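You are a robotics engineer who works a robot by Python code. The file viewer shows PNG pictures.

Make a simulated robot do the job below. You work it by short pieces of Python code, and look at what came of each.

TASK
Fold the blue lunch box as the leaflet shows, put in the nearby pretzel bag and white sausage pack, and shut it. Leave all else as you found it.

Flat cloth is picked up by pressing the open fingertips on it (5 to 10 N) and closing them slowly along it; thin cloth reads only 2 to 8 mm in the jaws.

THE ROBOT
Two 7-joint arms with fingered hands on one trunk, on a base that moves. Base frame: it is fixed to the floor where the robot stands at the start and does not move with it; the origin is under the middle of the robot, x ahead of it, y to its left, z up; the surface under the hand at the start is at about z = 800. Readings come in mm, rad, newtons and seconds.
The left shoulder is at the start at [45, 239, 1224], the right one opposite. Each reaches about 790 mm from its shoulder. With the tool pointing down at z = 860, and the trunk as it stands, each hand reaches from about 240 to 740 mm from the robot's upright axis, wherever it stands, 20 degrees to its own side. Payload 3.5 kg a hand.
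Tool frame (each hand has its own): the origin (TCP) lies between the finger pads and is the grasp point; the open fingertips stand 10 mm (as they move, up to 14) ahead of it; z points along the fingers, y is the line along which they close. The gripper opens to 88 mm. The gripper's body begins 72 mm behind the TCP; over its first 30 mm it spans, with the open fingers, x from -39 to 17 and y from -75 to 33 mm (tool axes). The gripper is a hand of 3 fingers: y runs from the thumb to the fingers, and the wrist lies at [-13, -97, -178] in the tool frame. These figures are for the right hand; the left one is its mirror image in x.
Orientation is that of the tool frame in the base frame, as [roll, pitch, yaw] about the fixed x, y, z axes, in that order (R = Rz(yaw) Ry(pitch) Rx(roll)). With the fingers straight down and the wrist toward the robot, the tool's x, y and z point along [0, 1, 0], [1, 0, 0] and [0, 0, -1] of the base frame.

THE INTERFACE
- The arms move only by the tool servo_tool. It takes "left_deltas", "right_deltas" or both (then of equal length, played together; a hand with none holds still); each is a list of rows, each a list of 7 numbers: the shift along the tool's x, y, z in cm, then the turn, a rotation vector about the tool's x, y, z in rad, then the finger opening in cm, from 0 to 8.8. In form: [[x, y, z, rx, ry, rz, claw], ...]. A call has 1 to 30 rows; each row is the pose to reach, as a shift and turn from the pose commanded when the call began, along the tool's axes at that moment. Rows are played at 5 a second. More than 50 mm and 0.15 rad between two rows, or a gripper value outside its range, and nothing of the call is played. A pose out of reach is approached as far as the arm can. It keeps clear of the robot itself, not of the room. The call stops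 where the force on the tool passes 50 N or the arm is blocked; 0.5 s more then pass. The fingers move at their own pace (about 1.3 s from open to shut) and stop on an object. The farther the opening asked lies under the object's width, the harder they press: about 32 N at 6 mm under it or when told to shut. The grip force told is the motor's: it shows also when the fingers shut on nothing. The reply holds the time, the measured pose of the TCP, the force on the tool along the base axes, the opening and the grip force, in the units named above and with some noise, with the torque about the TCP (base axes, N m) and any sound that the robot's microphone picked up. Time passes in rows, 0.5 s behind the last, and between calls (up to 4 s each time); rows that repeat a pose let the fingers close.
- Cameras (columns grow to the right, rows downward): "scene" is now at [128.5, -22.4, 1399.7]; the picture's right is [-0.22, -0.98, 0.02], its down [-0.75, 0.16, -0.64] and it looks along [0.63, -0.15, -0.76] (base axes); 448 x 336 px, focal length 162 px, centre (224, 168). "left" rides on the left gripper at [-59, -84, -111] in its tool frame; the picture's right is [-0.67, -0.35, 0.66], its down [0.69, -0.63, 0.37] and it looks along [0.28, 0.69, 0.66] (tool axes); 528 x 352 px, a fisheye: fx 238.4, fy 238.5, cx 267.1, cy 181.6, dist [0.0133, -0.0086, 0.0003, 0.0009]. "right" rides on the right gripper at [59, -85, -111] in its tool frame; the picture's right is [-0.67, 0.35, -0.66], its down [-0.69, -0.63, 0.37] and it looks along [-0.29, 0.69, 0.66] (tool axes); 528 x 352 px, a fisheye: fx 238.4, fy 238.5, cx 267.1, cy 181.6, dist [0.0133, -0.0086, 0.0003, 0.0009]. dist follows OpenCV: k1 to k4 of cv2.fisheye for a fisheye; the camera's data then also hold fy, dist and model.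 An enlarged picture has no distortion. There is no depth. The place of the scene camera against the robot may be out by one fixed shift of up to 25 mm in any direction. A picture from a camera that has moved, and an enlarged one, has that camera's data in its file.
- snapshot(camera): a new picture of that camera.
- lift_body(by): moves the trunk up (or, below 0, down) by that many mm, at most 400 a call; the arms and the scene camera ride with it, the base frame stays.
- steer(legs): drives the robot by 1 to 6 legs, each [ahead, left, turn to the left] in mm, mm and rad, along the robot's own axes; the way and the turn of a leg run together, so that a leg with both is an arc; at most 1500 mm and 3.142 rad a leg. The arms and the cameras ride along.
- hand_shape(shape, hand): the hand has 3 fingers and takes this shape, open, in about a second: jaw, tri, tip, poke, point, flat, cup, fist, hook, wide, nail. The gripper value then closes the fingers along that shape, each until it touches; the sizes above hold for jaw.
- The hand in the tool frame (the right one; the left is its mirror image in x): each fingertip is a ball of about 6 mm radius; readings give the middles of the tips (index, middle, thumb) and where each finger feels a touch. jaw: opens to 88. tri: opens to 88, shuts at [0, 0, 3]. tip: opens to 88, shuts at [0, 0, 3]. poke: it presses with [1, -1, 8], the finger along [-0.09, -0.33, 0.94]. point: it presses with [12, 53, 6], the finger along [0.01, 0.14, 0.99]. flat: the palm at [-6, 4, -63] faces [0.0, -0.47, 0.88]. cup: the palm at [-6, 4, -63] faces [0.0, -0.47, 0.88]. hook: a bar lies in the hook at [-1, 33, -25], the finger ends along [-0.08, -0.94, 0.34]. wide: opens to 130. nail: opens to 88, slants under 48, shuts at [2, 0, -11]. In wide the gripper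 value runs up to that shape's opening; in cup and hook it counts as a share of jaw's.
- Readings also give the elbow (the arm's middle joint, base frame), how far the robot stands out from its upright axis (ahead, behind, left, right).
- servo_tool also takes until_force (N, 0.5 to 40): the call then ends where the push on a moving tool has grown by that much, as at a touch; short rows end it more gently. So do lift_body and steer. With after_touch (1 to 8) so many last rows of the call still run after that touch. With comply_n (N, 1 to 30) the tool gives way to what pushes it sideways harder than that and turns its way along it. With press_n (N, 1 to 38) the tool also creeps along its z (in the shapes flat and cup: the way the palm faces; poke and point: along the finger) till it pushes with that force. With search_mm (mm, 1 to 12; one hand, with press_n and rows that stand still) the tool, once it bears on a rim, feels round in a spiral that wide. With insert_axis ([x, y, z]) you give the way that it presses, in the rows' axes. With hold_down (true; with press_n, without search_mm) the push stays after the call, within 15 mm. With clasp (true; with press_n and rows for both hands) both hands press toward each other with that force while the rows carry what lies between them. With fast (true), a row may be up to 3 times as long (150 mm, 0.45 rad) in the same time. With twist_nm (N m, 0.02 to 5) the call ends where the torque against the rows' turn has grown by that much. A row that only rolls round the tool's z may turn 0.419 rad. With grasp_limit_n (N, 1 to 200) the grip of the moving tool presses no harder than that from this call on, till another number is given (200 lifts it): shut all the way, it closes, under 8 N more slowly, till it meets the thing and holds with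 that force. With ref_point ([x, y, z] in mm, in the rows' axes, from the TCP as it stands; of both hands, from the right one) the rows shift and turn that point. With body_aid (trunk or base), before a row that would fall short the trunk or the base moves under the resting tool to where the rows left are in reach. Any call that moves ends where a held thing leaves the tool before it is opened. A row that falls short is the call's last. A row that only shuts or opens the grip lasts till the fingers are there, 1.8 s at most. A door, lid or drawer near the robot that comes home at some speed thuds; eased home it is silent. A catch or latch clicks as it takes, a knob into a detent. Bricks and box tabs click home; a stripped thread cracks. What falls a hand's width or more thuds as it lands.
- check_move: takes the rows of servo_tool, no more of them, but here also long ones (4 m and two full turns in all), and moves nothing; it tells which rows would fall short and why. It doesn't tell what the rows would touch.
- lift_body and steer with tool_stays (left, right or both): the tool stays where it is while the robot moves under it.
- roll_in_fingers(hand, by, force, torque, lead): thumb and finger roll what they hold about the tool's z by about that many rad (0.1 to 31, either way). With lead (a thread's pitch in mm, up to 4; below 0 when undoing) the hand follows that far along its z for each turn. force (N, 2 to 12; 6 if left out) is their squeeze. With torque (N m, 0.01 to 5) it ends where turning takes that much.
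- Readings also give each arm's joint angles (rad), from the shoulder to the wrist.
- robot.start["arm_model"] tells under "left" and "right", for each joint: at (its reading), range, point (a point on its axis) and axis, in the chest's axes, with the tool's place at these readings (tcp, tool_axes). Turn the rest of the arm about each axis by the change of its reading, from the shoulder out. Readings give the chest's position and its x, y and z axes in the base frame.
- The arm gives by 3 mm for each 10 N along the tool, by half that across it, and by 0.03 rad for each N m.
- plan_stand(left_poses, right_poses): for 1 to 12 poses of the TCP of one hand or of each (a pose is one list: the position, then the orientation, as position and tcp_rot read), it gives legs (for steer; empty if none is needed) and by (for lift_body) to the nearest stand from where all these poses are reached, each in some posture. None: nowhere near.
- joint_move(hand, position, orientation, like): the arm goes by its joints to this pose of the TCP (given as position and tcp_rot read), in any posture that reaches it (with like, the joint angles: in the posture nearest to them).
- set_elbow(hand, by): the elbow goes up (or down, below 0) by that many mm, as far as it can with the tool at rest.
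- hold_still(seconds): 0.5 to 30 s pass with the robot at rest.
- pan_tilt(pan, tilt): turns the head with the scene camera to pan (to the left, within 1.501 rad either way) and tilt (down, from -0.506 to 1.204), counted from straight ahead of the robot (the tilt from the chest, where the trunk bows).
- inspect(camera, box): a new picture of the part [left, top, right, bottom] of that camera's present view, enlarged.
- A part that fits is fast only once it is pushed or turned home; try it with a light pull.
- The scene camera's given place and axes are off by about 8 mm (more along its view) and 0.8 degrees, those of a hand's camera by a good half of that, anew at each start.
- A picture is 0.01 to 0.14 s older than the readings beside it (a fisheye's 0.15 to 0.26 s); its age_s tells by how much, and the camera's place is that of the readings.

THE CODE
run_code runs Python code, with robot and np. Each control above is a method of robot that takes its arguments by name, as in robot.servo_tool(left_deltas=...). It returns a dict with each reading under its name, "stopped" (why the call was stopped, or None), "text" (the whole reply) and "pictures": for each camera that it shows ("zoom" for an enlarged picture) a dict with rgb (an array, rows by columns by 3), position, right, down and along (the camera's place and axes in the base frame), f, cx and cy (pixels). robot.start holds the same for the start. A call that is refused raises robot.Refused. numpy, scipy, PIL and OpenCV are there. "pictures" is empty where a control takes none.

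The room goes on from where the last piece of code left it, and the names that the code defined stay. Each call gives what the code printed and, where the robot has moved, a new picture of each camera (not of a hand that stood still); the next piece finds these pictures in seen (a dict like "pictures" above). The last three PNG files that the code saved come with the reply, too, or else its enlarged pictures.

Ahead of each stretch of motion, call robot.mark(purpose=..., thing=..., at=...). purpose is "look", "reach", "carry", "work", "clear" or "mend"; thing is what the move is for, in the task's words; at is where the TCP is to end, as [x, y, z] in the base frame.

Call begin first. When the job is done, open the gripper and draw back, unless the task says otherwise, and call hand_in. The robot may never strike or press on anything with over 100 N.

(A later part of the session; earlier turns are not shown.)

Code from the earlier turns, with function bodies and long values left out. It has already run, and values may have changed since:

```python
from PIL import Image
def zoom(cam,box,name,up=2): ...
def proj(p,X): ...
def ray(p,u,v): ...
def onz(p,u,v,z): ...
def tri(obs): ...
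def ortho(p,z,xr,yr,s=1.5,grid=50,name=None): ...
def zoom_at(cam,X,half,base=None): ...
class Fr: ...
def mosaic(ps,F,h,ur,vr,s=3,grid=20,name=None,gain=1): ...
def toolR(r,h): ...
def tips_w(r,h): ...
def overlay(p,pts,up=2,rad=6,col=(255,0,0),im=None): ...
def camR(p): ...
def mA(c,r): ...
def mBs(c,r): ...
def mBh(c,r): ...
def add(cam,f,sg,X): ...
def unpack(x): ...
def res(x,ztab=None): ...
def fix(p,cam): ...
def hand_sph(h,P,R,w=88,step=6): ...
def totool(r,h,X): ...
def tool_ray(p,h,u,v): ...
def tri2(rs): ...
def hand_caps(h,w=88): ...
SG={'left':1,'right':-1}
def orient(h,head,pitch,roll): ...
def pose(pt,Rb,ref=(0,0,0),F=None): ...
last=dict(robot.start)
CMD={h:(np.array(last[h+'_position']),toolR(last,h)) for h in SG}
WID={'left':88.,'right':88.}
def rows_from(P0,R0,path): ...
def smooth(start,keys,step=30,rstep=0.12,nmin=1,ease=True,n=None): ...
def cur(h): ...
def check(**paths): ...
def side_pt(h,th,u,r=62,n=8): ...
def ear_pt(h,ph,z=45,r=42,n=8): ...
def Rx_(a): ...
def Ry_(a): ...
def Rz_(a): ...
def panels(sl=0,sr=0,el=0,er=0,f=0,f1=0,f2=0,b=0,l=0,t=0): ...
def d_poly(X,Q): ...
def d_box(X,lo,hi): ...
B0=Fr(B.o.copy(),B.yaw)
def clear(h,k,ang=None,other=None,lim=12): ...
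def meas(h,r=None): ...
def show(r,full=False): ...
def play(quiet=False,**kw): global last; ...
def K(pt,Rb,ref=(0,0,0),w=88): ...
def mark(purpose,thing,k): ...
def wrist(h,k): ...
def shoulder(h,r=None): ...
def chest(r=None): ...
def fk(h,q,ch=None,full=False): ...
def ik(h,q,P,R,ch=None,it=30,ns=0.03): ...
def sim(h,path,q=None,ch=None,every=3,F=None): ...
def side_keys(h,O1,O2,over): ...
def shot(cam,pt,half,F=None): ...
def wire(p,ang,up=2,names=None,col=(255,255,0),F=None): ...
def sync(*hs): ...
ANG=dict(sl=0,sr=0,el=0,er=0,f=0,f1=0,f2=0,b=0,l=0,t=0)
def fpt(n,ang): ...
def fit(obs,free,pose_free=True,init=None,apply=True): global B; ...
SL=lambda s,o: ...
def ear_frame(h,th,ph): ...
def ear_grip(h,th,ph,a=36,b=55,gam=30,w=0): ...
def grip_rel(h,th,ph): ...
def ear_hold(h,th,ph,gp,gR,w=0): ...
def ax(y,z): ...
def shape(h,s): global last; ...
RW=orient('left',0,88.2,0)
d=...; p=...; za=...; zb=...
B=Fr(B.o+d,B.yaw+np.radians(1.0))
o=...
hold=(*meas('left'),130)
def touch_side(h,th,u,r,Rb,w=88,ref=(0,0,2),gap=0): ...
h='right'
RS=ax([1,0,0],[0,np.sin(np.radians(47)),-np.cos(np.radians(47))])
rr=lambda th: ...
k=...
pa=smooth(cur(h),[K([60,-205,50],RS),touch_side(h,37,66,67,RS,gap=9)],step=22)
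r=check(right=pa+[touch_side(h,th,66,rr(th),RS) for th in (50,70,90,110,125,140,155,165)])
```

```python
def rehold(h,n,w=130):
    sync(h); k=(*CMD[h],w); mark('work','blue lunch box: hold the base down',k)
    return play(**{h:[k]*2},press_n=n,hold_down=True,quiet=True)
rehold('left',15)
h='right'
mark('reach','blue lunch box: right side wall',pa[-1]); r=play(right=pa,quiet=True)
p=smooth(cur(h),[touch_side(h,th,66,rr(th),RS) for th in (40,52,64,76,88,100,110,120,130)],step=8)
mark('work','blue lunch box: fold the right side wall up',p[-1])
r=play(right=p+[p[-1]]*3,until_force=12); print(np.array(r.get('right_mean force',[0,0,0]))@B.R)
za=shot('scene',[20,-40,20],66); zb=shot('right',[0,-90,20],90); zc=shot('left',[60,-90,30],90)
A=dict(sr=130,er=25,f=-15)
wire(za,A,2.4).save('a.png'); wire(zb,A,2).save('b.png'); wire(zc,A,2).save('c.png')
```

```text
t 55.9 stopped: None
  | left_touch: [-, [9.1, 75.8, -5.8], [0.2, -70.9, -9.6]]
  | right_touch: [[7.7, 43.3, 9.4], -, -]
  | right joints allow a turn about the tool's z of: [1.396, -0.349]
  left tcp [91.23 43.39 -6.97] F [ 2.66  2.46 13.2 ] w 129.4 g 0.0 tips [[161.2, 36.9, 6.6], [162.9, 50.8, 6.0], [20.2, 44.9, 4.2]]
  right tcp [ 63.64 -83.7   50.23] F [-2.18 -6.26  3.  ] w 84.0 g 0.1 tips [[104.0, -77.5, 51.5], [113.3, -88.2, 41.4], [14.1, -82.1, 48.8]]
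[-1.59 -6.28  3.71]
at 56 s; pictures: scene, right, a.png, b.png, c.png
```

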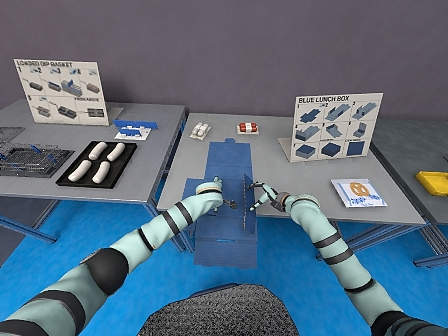

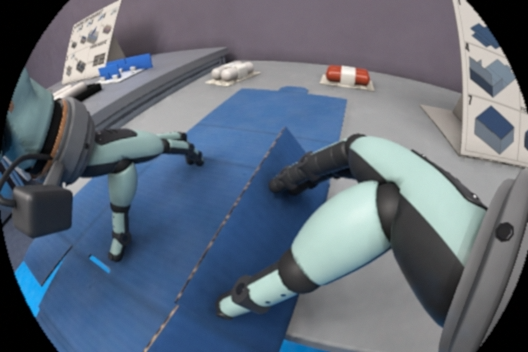

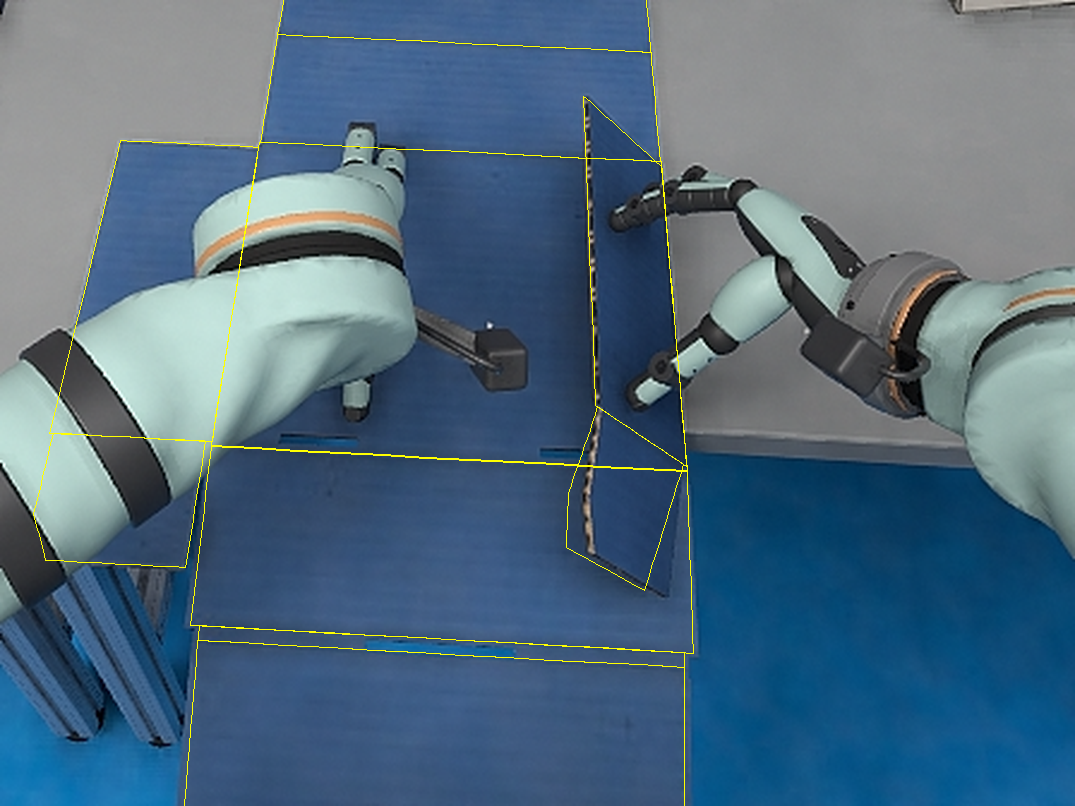

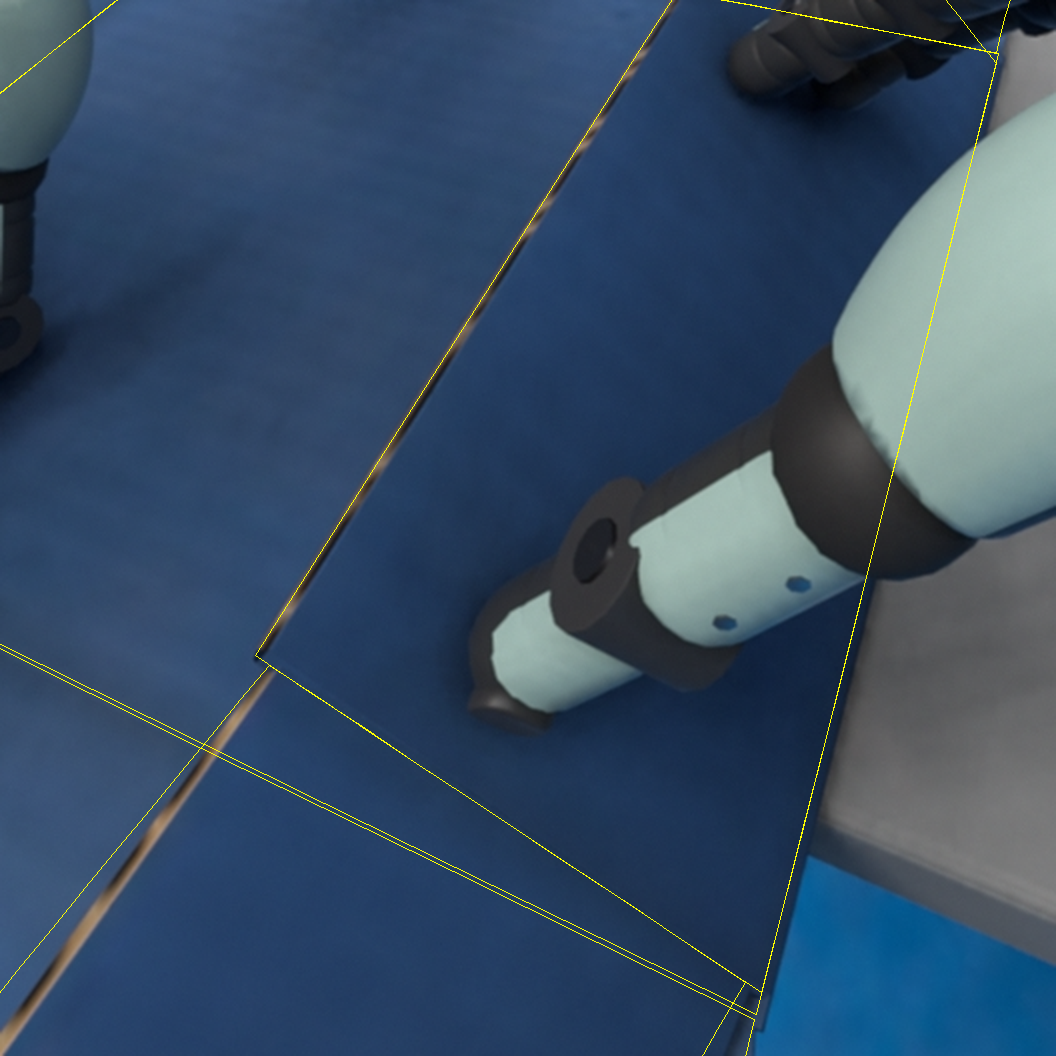

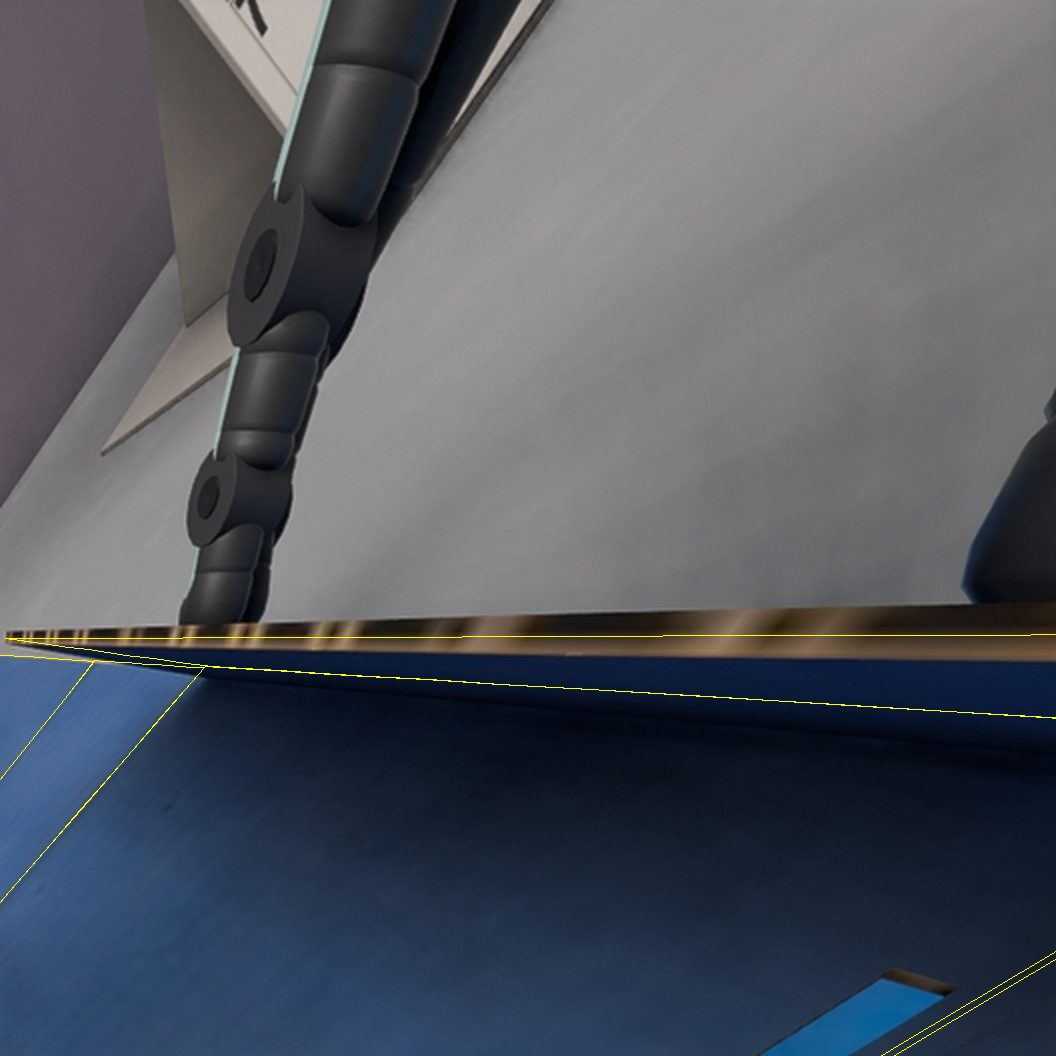

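```python
print(np.array(last['right_wrist_torque'])@B.R)
p=smooth(cur(h),[touch_side(h,th,65,rr(th),RS,gap=-0.5) for th in (140,150,161)],step=7)
r=play(right=p+[p[-1]]*3,until_force=12); print(np.array(r.get('right_mean force',[0,0,0]))@B.R,np.array(last['right_wrist_torque'])@B.R)
za=shot('scene',[20,-40,20],66); zb=shot('right',[60,-50,20],90)
A=dict(sr=161,er=12,f=-12)
wire(za,A,2.4).save('a.png'); wire(zb,A,2).save('b.png')
```

```text
[ 0.04 -0.15 -0.28]
t 57.5 stopped: stopped in row 4 (right hand): the force on the tool changed by as much as was asked; the commanded pose now lies on the row's line, as far along as the tool got
  | left_touch: [-, [9.3, 73.8, -5.9], [0.1, -71.4, -8.8]]
  | right_touch: [-, [-12.8, 53.2, 9.5], -]
  | right joints allow a turn about the tool's z of: [1.396, -0.349]
  | stopped in row 4 (right hand): the force on the tool changed by as much as was asked; the commanded pose now lies on the row's line, as far along as the tool got
  left tcp [91.08 44.38 -7.97] F [ 0.01  3.1  15.5 ] w 129.6 g 0.0 tips [[161.0, 38.0, 5.6], [161.1, 52.3, 5.3], [20.1, 45.9, 3.2]]
  right tcp [ 63.52 -75.77  43.23] F [-0.77 -2.58  3.3 ] w 86.0 g 0.1 tips [[112.5, -70.9, 46.7], [114.4, -80.4, 35.1], [14.0, -73.9, 41.4]]
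[0. 0. 0.] [-0.03 -0.14 -0.2 ]
at 57 s; pictures: scene, right, a.png, b.png
```

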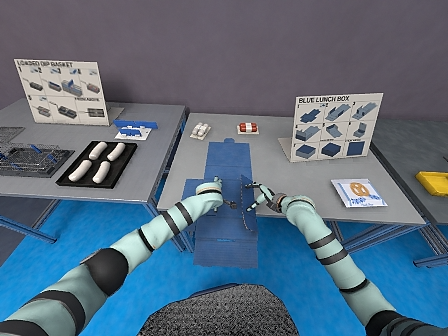

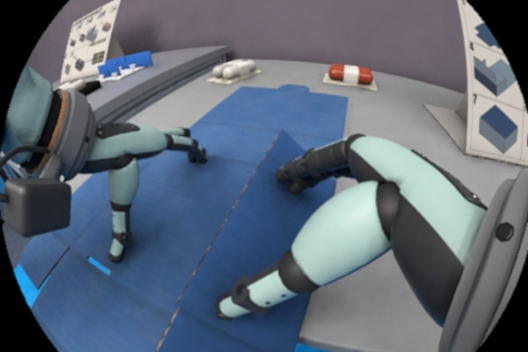

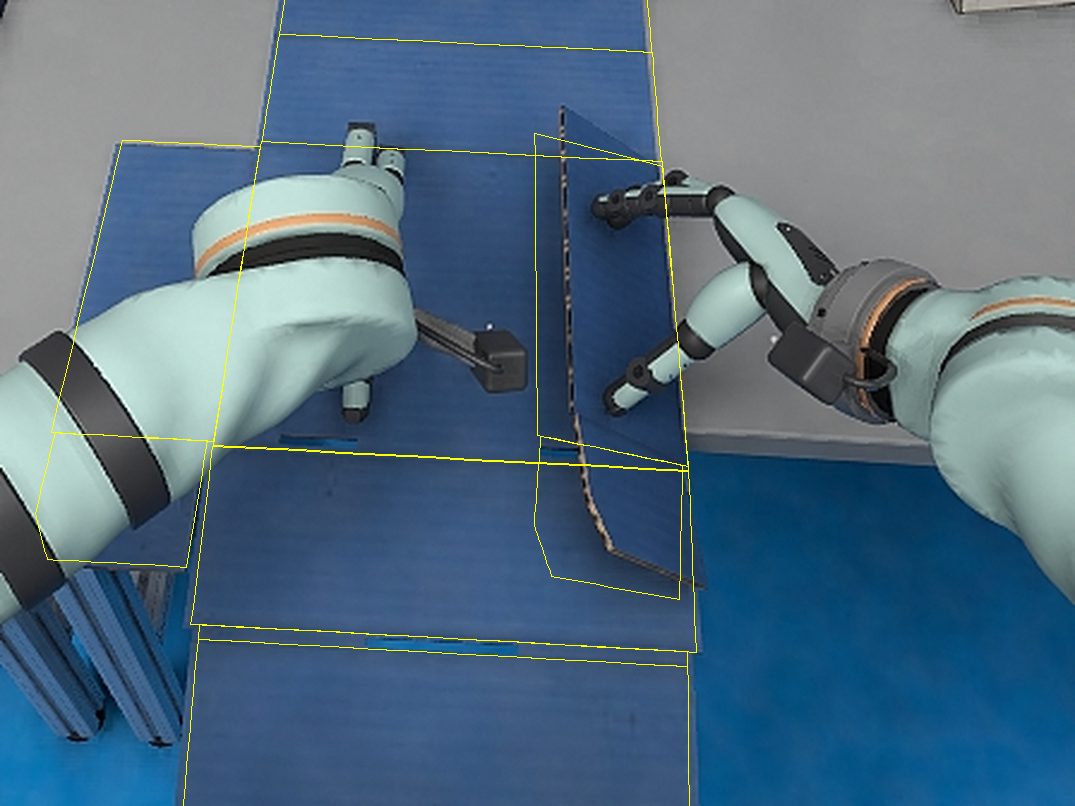

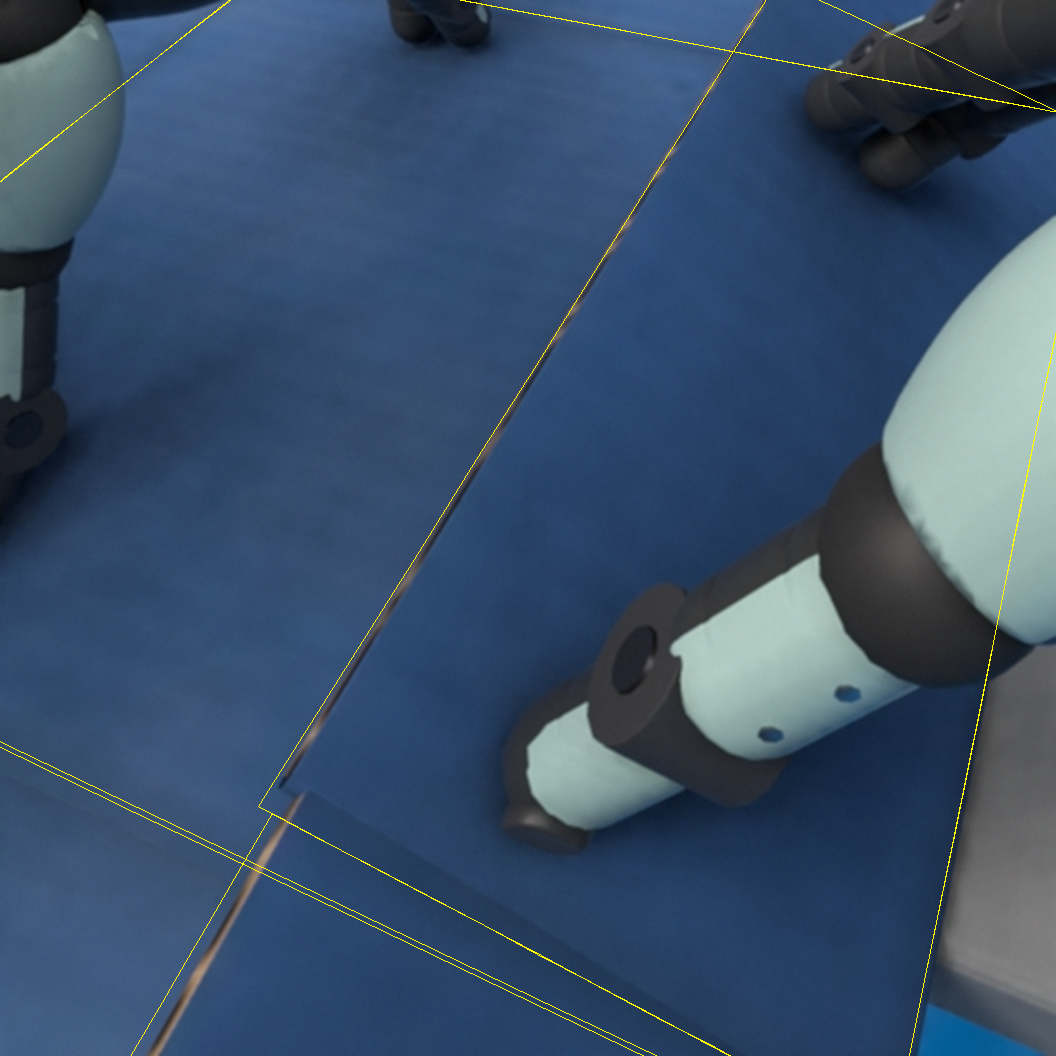

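```python
za=shot('scene',[-10,-70,20],40); zb=shot('right',[-20,-90,20],100); zc=shot('left',[0,-90,20],80)
wire(za,None,2.4).save('a.png'); wire(zb,None,2).save('b.png'); wire(zc,None,2).save('c.png')
print(last['text'])
```

```text
time_s: 57.5
left_position: [490.8, -78.6, 794.7]
left_tcp_rot: [3.115, 0.0, 1.297]
left_ft_force: [0.8, 3.0, 15.5]
left_still pressing with: 15
left_wrist_torque: [0.07, 0.16, 0.01]
left_width: 129.6
left_grasp_force: 0.0
left_shape: wide
left_fingertips: [[-5.2, 70.4, -11.7], [9.1, 70.2, -11.4], [0.3, -70.7, -13.1]]
left_touch: [-, [9.3, 73.8, -5.9], [0.1, -71.4, -8.8]]
left_joint angles: [0.789, 0.061, -0.974, 1.22, 0.466, -1.297, 1.295]
left_elbow: [244.8, 206.6, 999.8]
right_position: [433.6, -187.8, 845.9]
right_tcp_rot: [3.121, -0.816, 1.318]
right_ft_force: [-1.4, -2.3, 3.3]
right_wrist_torque: [-0.07, -0.13, -0.2]
right_width: 86.0
right_grasp_force: 0.1
right_shape: jaw
right_fingertips: [[5.7, 49.0, 2.0], [-9.2, 50.8, 3.1], [0.1, -49.6, 1.8]]
right_touch: [-, [-12.8, 53.2, 9.5], -]
right_joint angles: [-0.056, 0.393, -0.138, 1.927, 0.918, -0.897, 0.92]
right_elbow: [23.8, -351.4, 941.2]
right joints allow a turn about the tool's z of: [1.396, -0.349]
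trunk travel left (down, up): [-298.0, 157.0]
robot x, y, heading: [-0.7, 4.6, 0.003]
stands out: [573.0, 230.0, 302.0, 419.0]
chest position: [-11.1, -0.4, 1221.6]
chest axes: [[0.9978, 0.0003, -0.066], [-0.0003, 1.0, 0.0008], [0.066, -0.0008, 0.9978]]
head pan, tilt: [-0.218, 0.801]
stopped in row 4 (right hand): the force on the tool changed by as much as was asked; the commanded pose now lies on the row's line, as far along as the tool got
at 57 s; pictures: a.png, b.png, c.png
```

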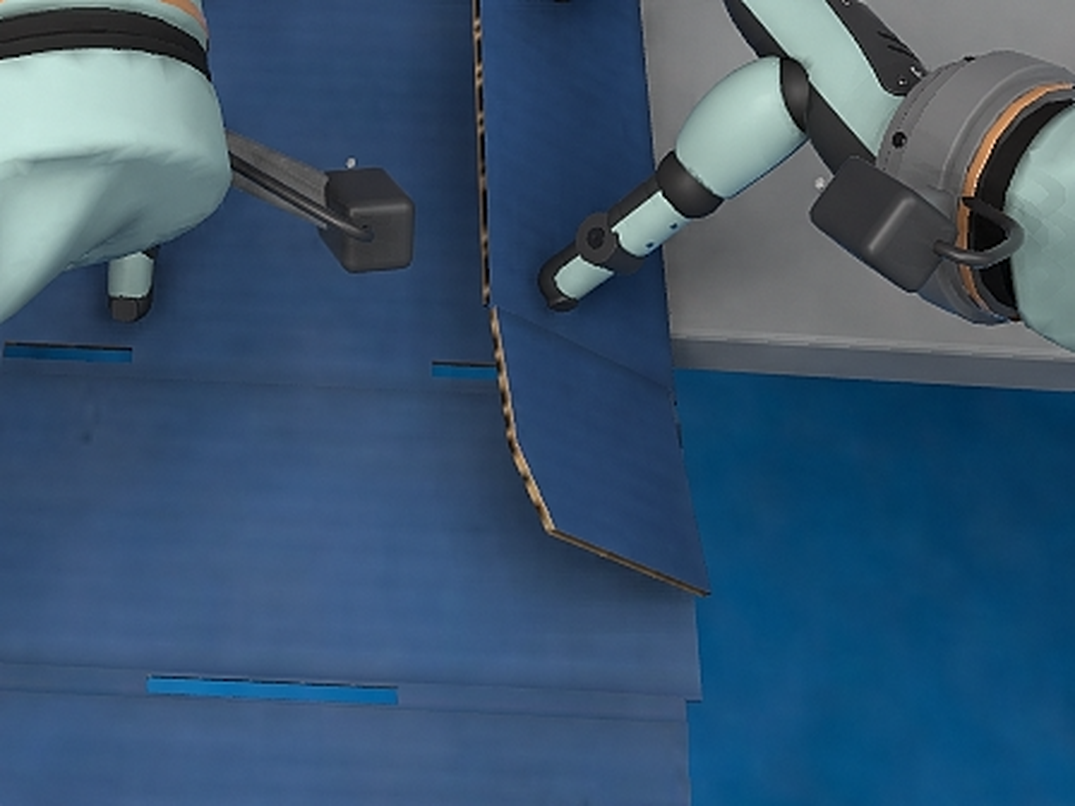

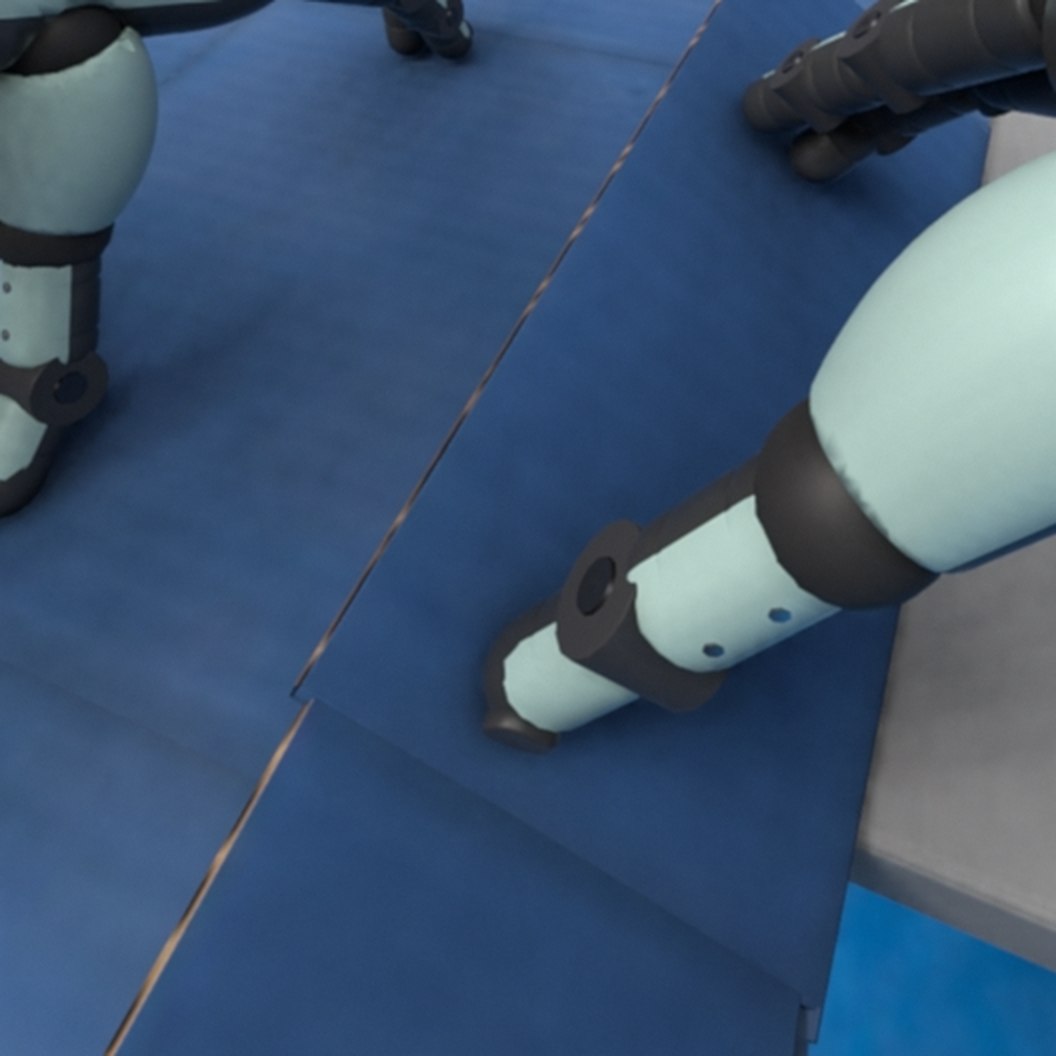

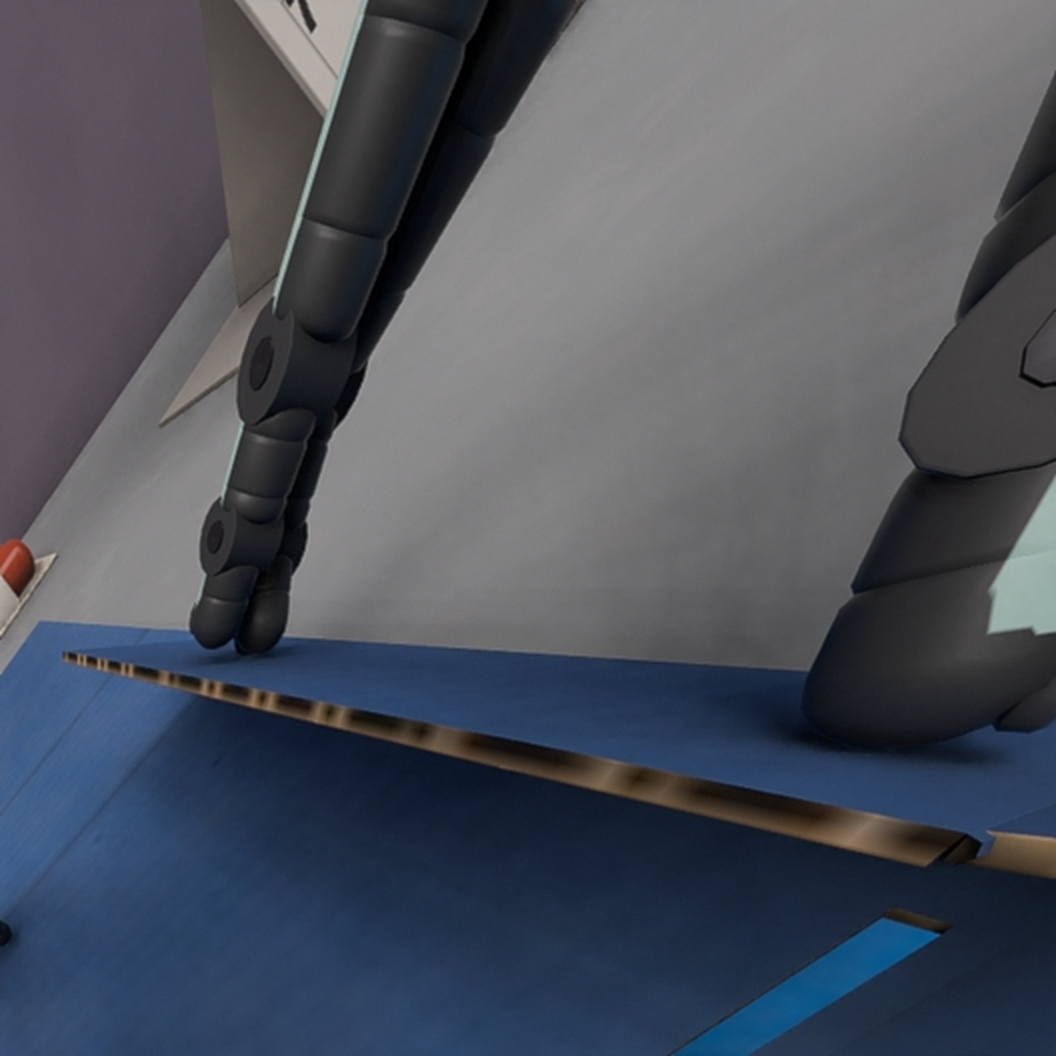

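```python
o=[(za,487,303,2.4,('sideR',3)),(za,710,595,2.4,('earR',4)),(za,550,531,2.4,('earR',3)),(za,433,361,2.4,SL(-1,0)),(za,5,342,2.4,SL(1,1)),(za,133,348,2.4,SL(1,0)),(za,701,702,2.4,('front',1)),
(zb,293,693,2,('sideR',3)),(zc,65,657,2,('sideR',2)),(zc,955,850,2,('sideR',3)),(zc,888,908,2,SL(-1,1)),(zc,40,621,2,('lid',1))]
fit(o,['sr','er','f'],init=dict(sr=142,er=-10,f=-12),apply=False)
print(np.array(last['right_ft_force'])@B.R)
s=robot.snapshot(camera='left')['pictures']['left']; Image.fromarray(s['rgb']).resize((1056,704),Image.LANCZOS).save('a.png')
s=robot.snapshot(camera='right')['pictures']['right']; Image.fromarray(s['rgb']).resize((1056,704),Image.LANCZOS).save('b.png')
wire(shot('scene',[-70,-20,0],75),dict(sr=142,er=-10,f=-12),2.4).save('c.png')
```

```text
res [1.3 0.2 0.4 0.2 0.4 0.2 1.4 0.9 0.3 0.1 0.8 0.8]
origin in B0 [-59.01 -19.67   0.  ] yaw 1.5 {'sr': np.float64(139.3), 'er': np.float64(-7.4), 'f': np.float64(-6.3)}
[-0.77 -2.58  3.3 ]
at 57 s; pictures: a.png, b.png, c.png
```

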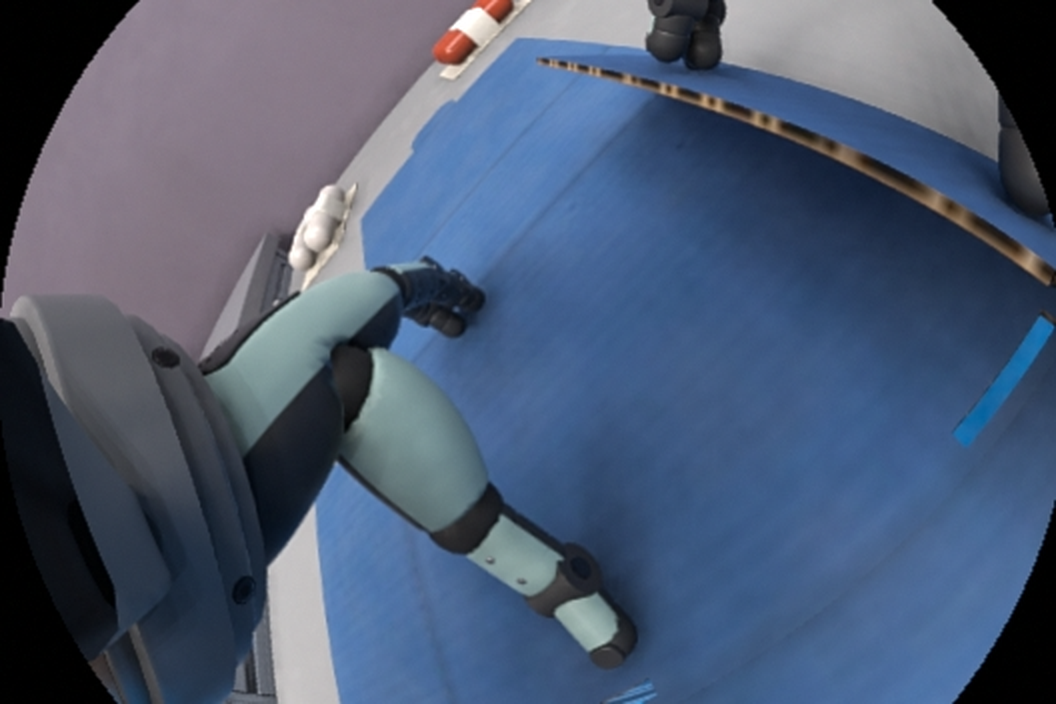

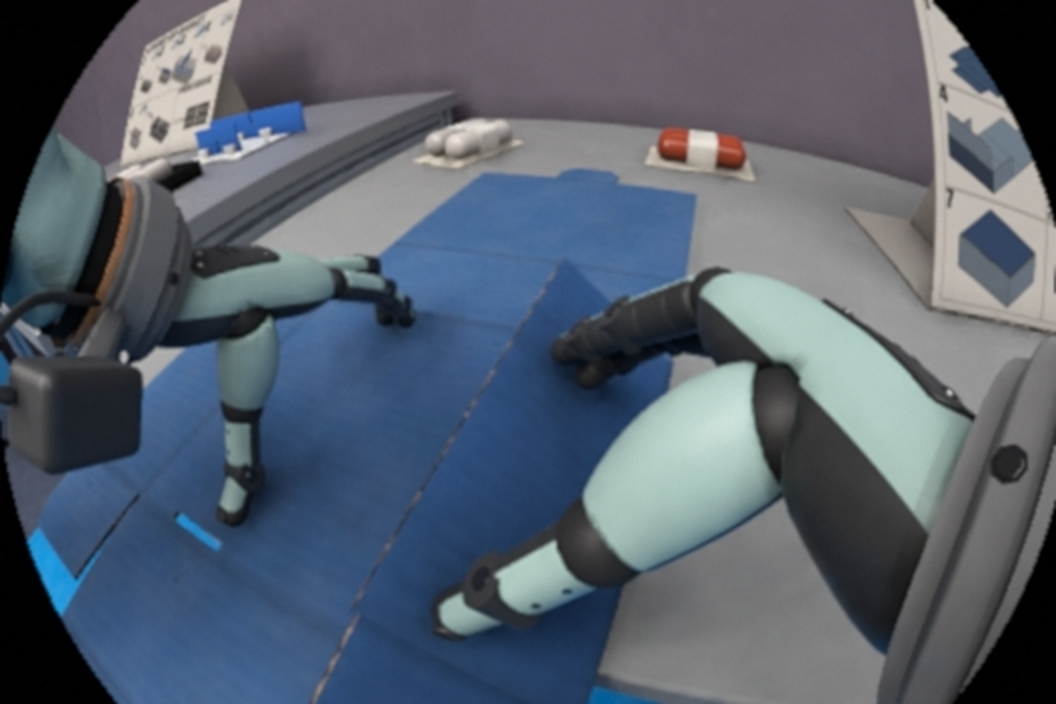

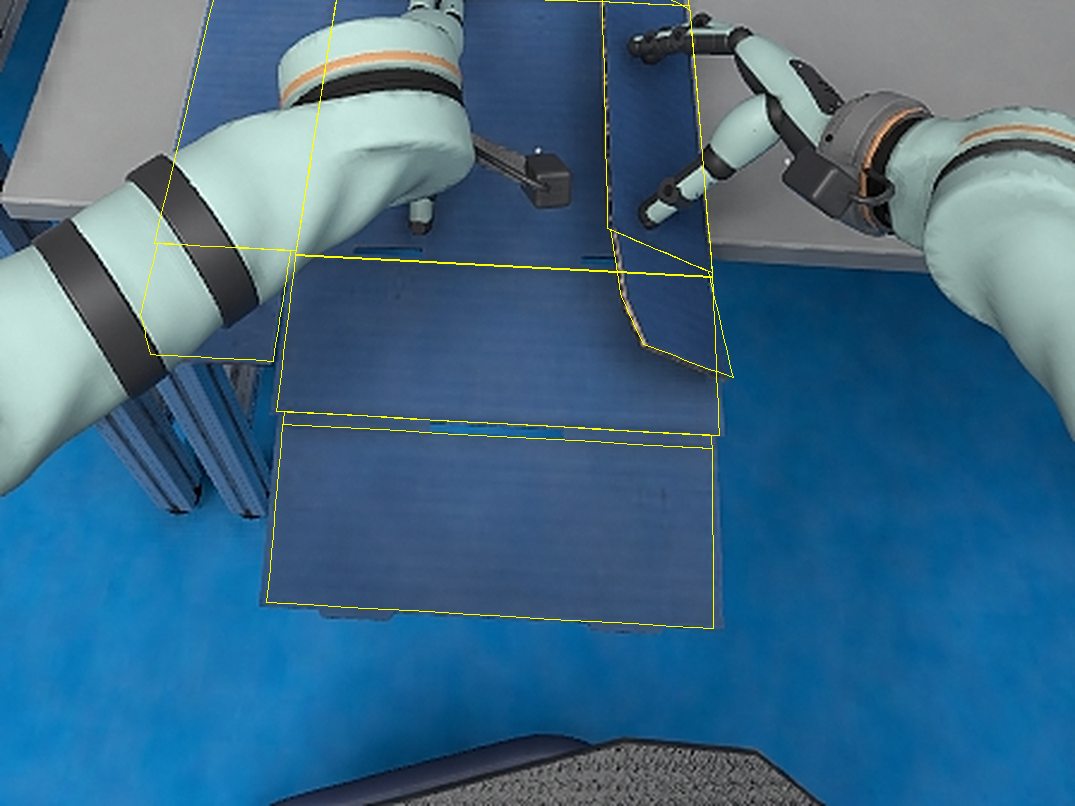

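```python
fit(o,['sr','er','f'],init=dict(sr=142,er=-10,f=-12))
sync('right')
p=smooth(cur(h),[touch_side(h,th,65,rr(th),RS) for th in (125,110,95,80,62)],step=12)
mark('clear','blue lunch box: right side wall',p[-1])
r=play(right=p)
za=shot('scene',[20,-40,20],66); zb=shot('right',[20,-110,30],100); zc=shot('left',[60,-100,30],90)
wire(za,None,2.4).save('a.png'); wire(zb,None,2).save('b.png'); wire(zc,None,2).save('c.png')
```

```text
res [1.3 0.2 0.4 0.2 0.4 0.2 1.4 0.9 0.3 0.1 0.8 0.8]
origin in B0 [-59.01 -19.67   0.  ] yaw 1.5 {'sr': np.float64(139.3), 'er': np.float64(-7.4), 'f': np.float64(-6.3)}
t 59.4 stopped: None
  | left_touch: [-, [9.2, 73.8, -4.8], [-0.9, -71.7, -8.7]]
  | right joints allow a turn about the tool's z of: [1.571, -4.538]
  left tcp [92.98 42.65 -8.17] F [-0.98  3.47 15.6 ] w 129.6 g 0.1 tips [[162.9, 35.5, 5.5], [164.3, 49.2, 5.6], [21.8, 43.8, 2.3]]
  right tcp [  65.04 -152.45   51.93] F [ 0.73 -0.43 -0.1 ] w 85.7 g 0.0 tips [[114.0, -146.4, 54.2], [114.8, -155.8, 42.2], [15.4, -151.8, 51.3]]
at 59 s; pictures: scene, right, a.png, b.png, c.png
```

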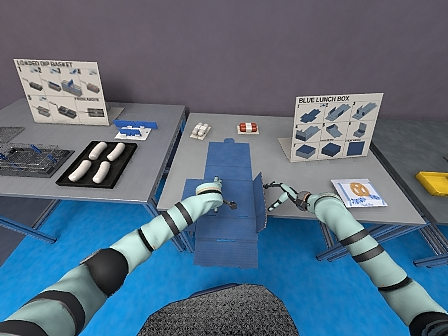

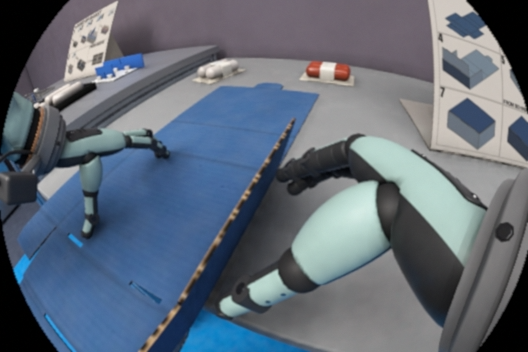

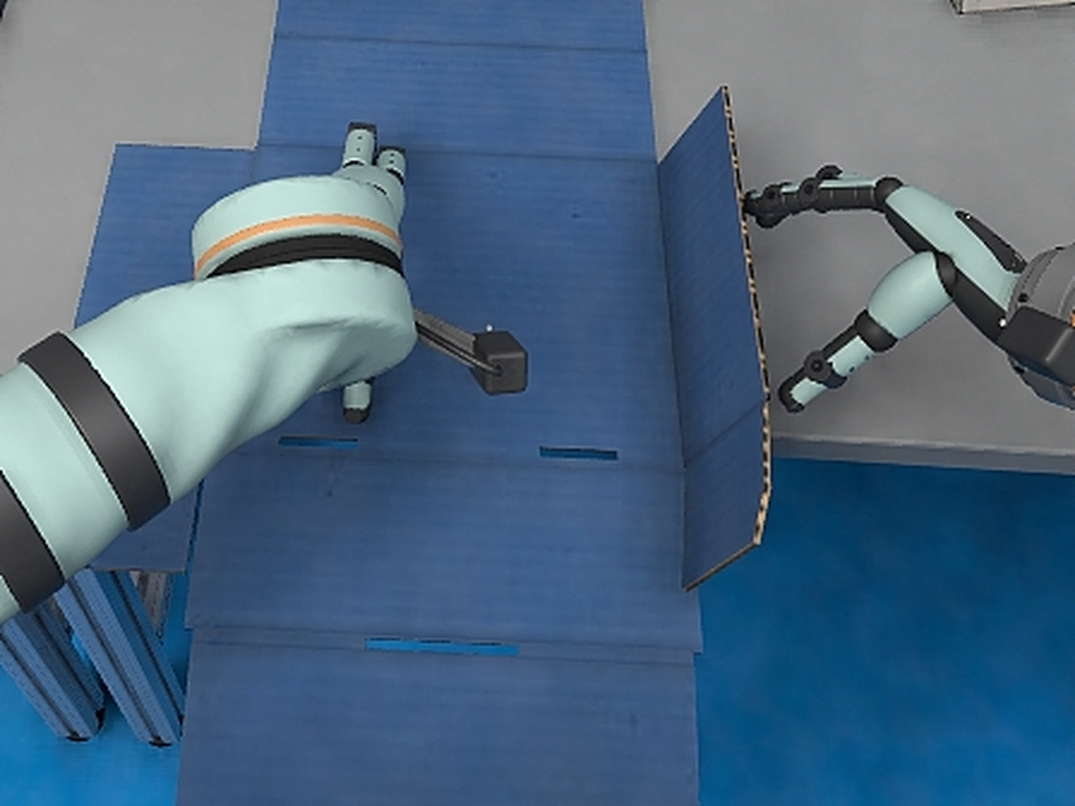

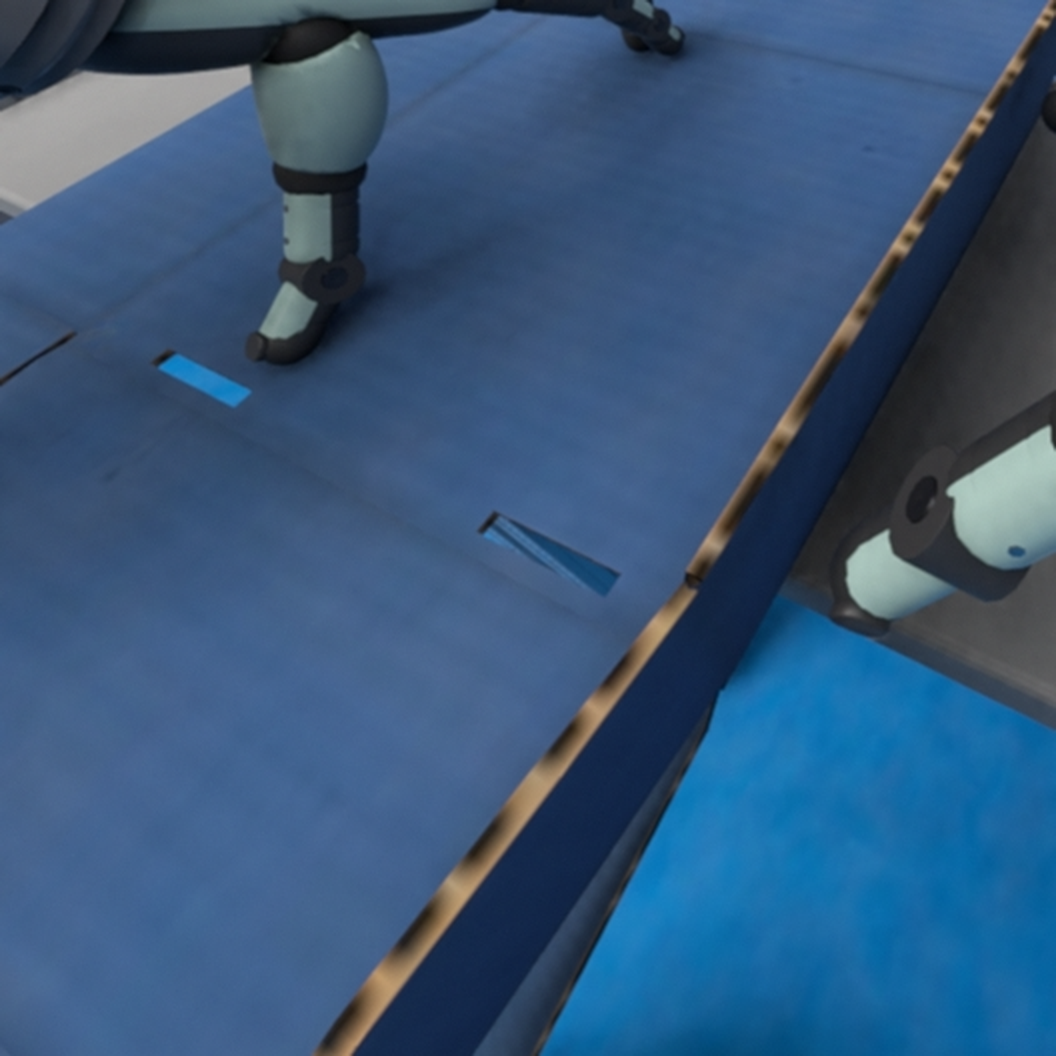

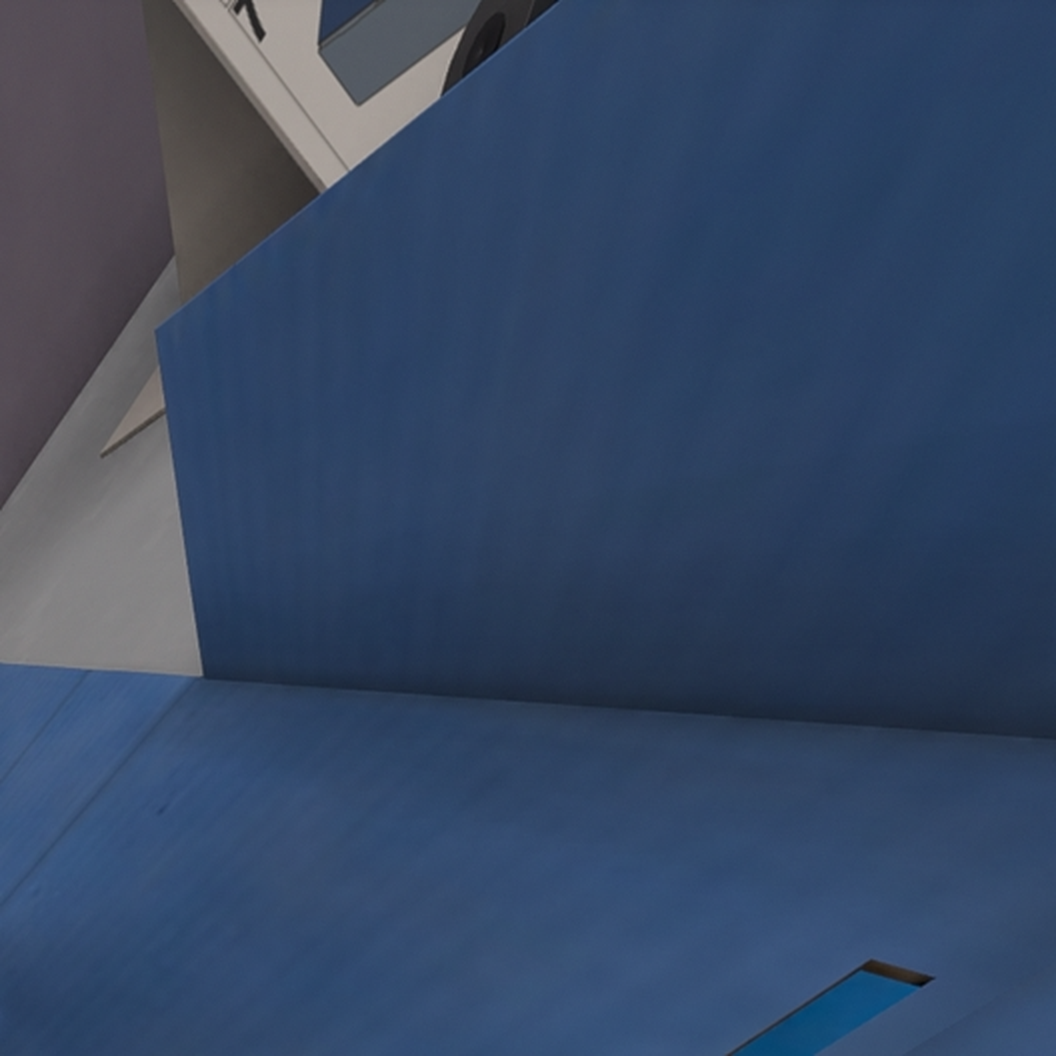

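```python
o=[(za,723,86,2.4,('sideR',2)),(za,686,587,2.4,('earR',4)),(za,757,543,2.4,('earR',3)),(za,540,447,2.4,SL(-1,0)),(za,617,450,2.4,SL(-1,1)),(za,279,436,2.4,SL(1,1)),(za,358,438,2.4,SL(1,0)),(za,703,653,2.4,('front',1)),(za,116,144,2.4,('sideL',2)),
(zb,686,574,2,('sideR',3)),(zb,621,575,2,SL(-1,1)),(zb,495,511,2,SL(-1,0)),(zc,156,329,2,('sideR',2)),(zc,870,959,2,SL(-1,1))]
fit(o,['sr','er','f'],init=dict(sr=72,er=10,f=-3))
print(B.l(tips_w(last,'right')))
```

```text
res [2.4 0.  1.6 1.5 1.7 2.4 1.9 0.9 1.5 2.6 5.5 5.8 1.3 1.5]
origin in B0 [-58.77 -21.33   0.  ] yaw 1.96 {'sr': np.float64(72.3), 'er': np.float64(9.8), 'f': np.float64(-11.0)}
[[ 112.62 -145.62   54.19]
 [ 113.35 -155.02   42.17]
 [  14.01 -150.26   51.34]]
at 59 s; pictures: none, as the robot has not moved
```

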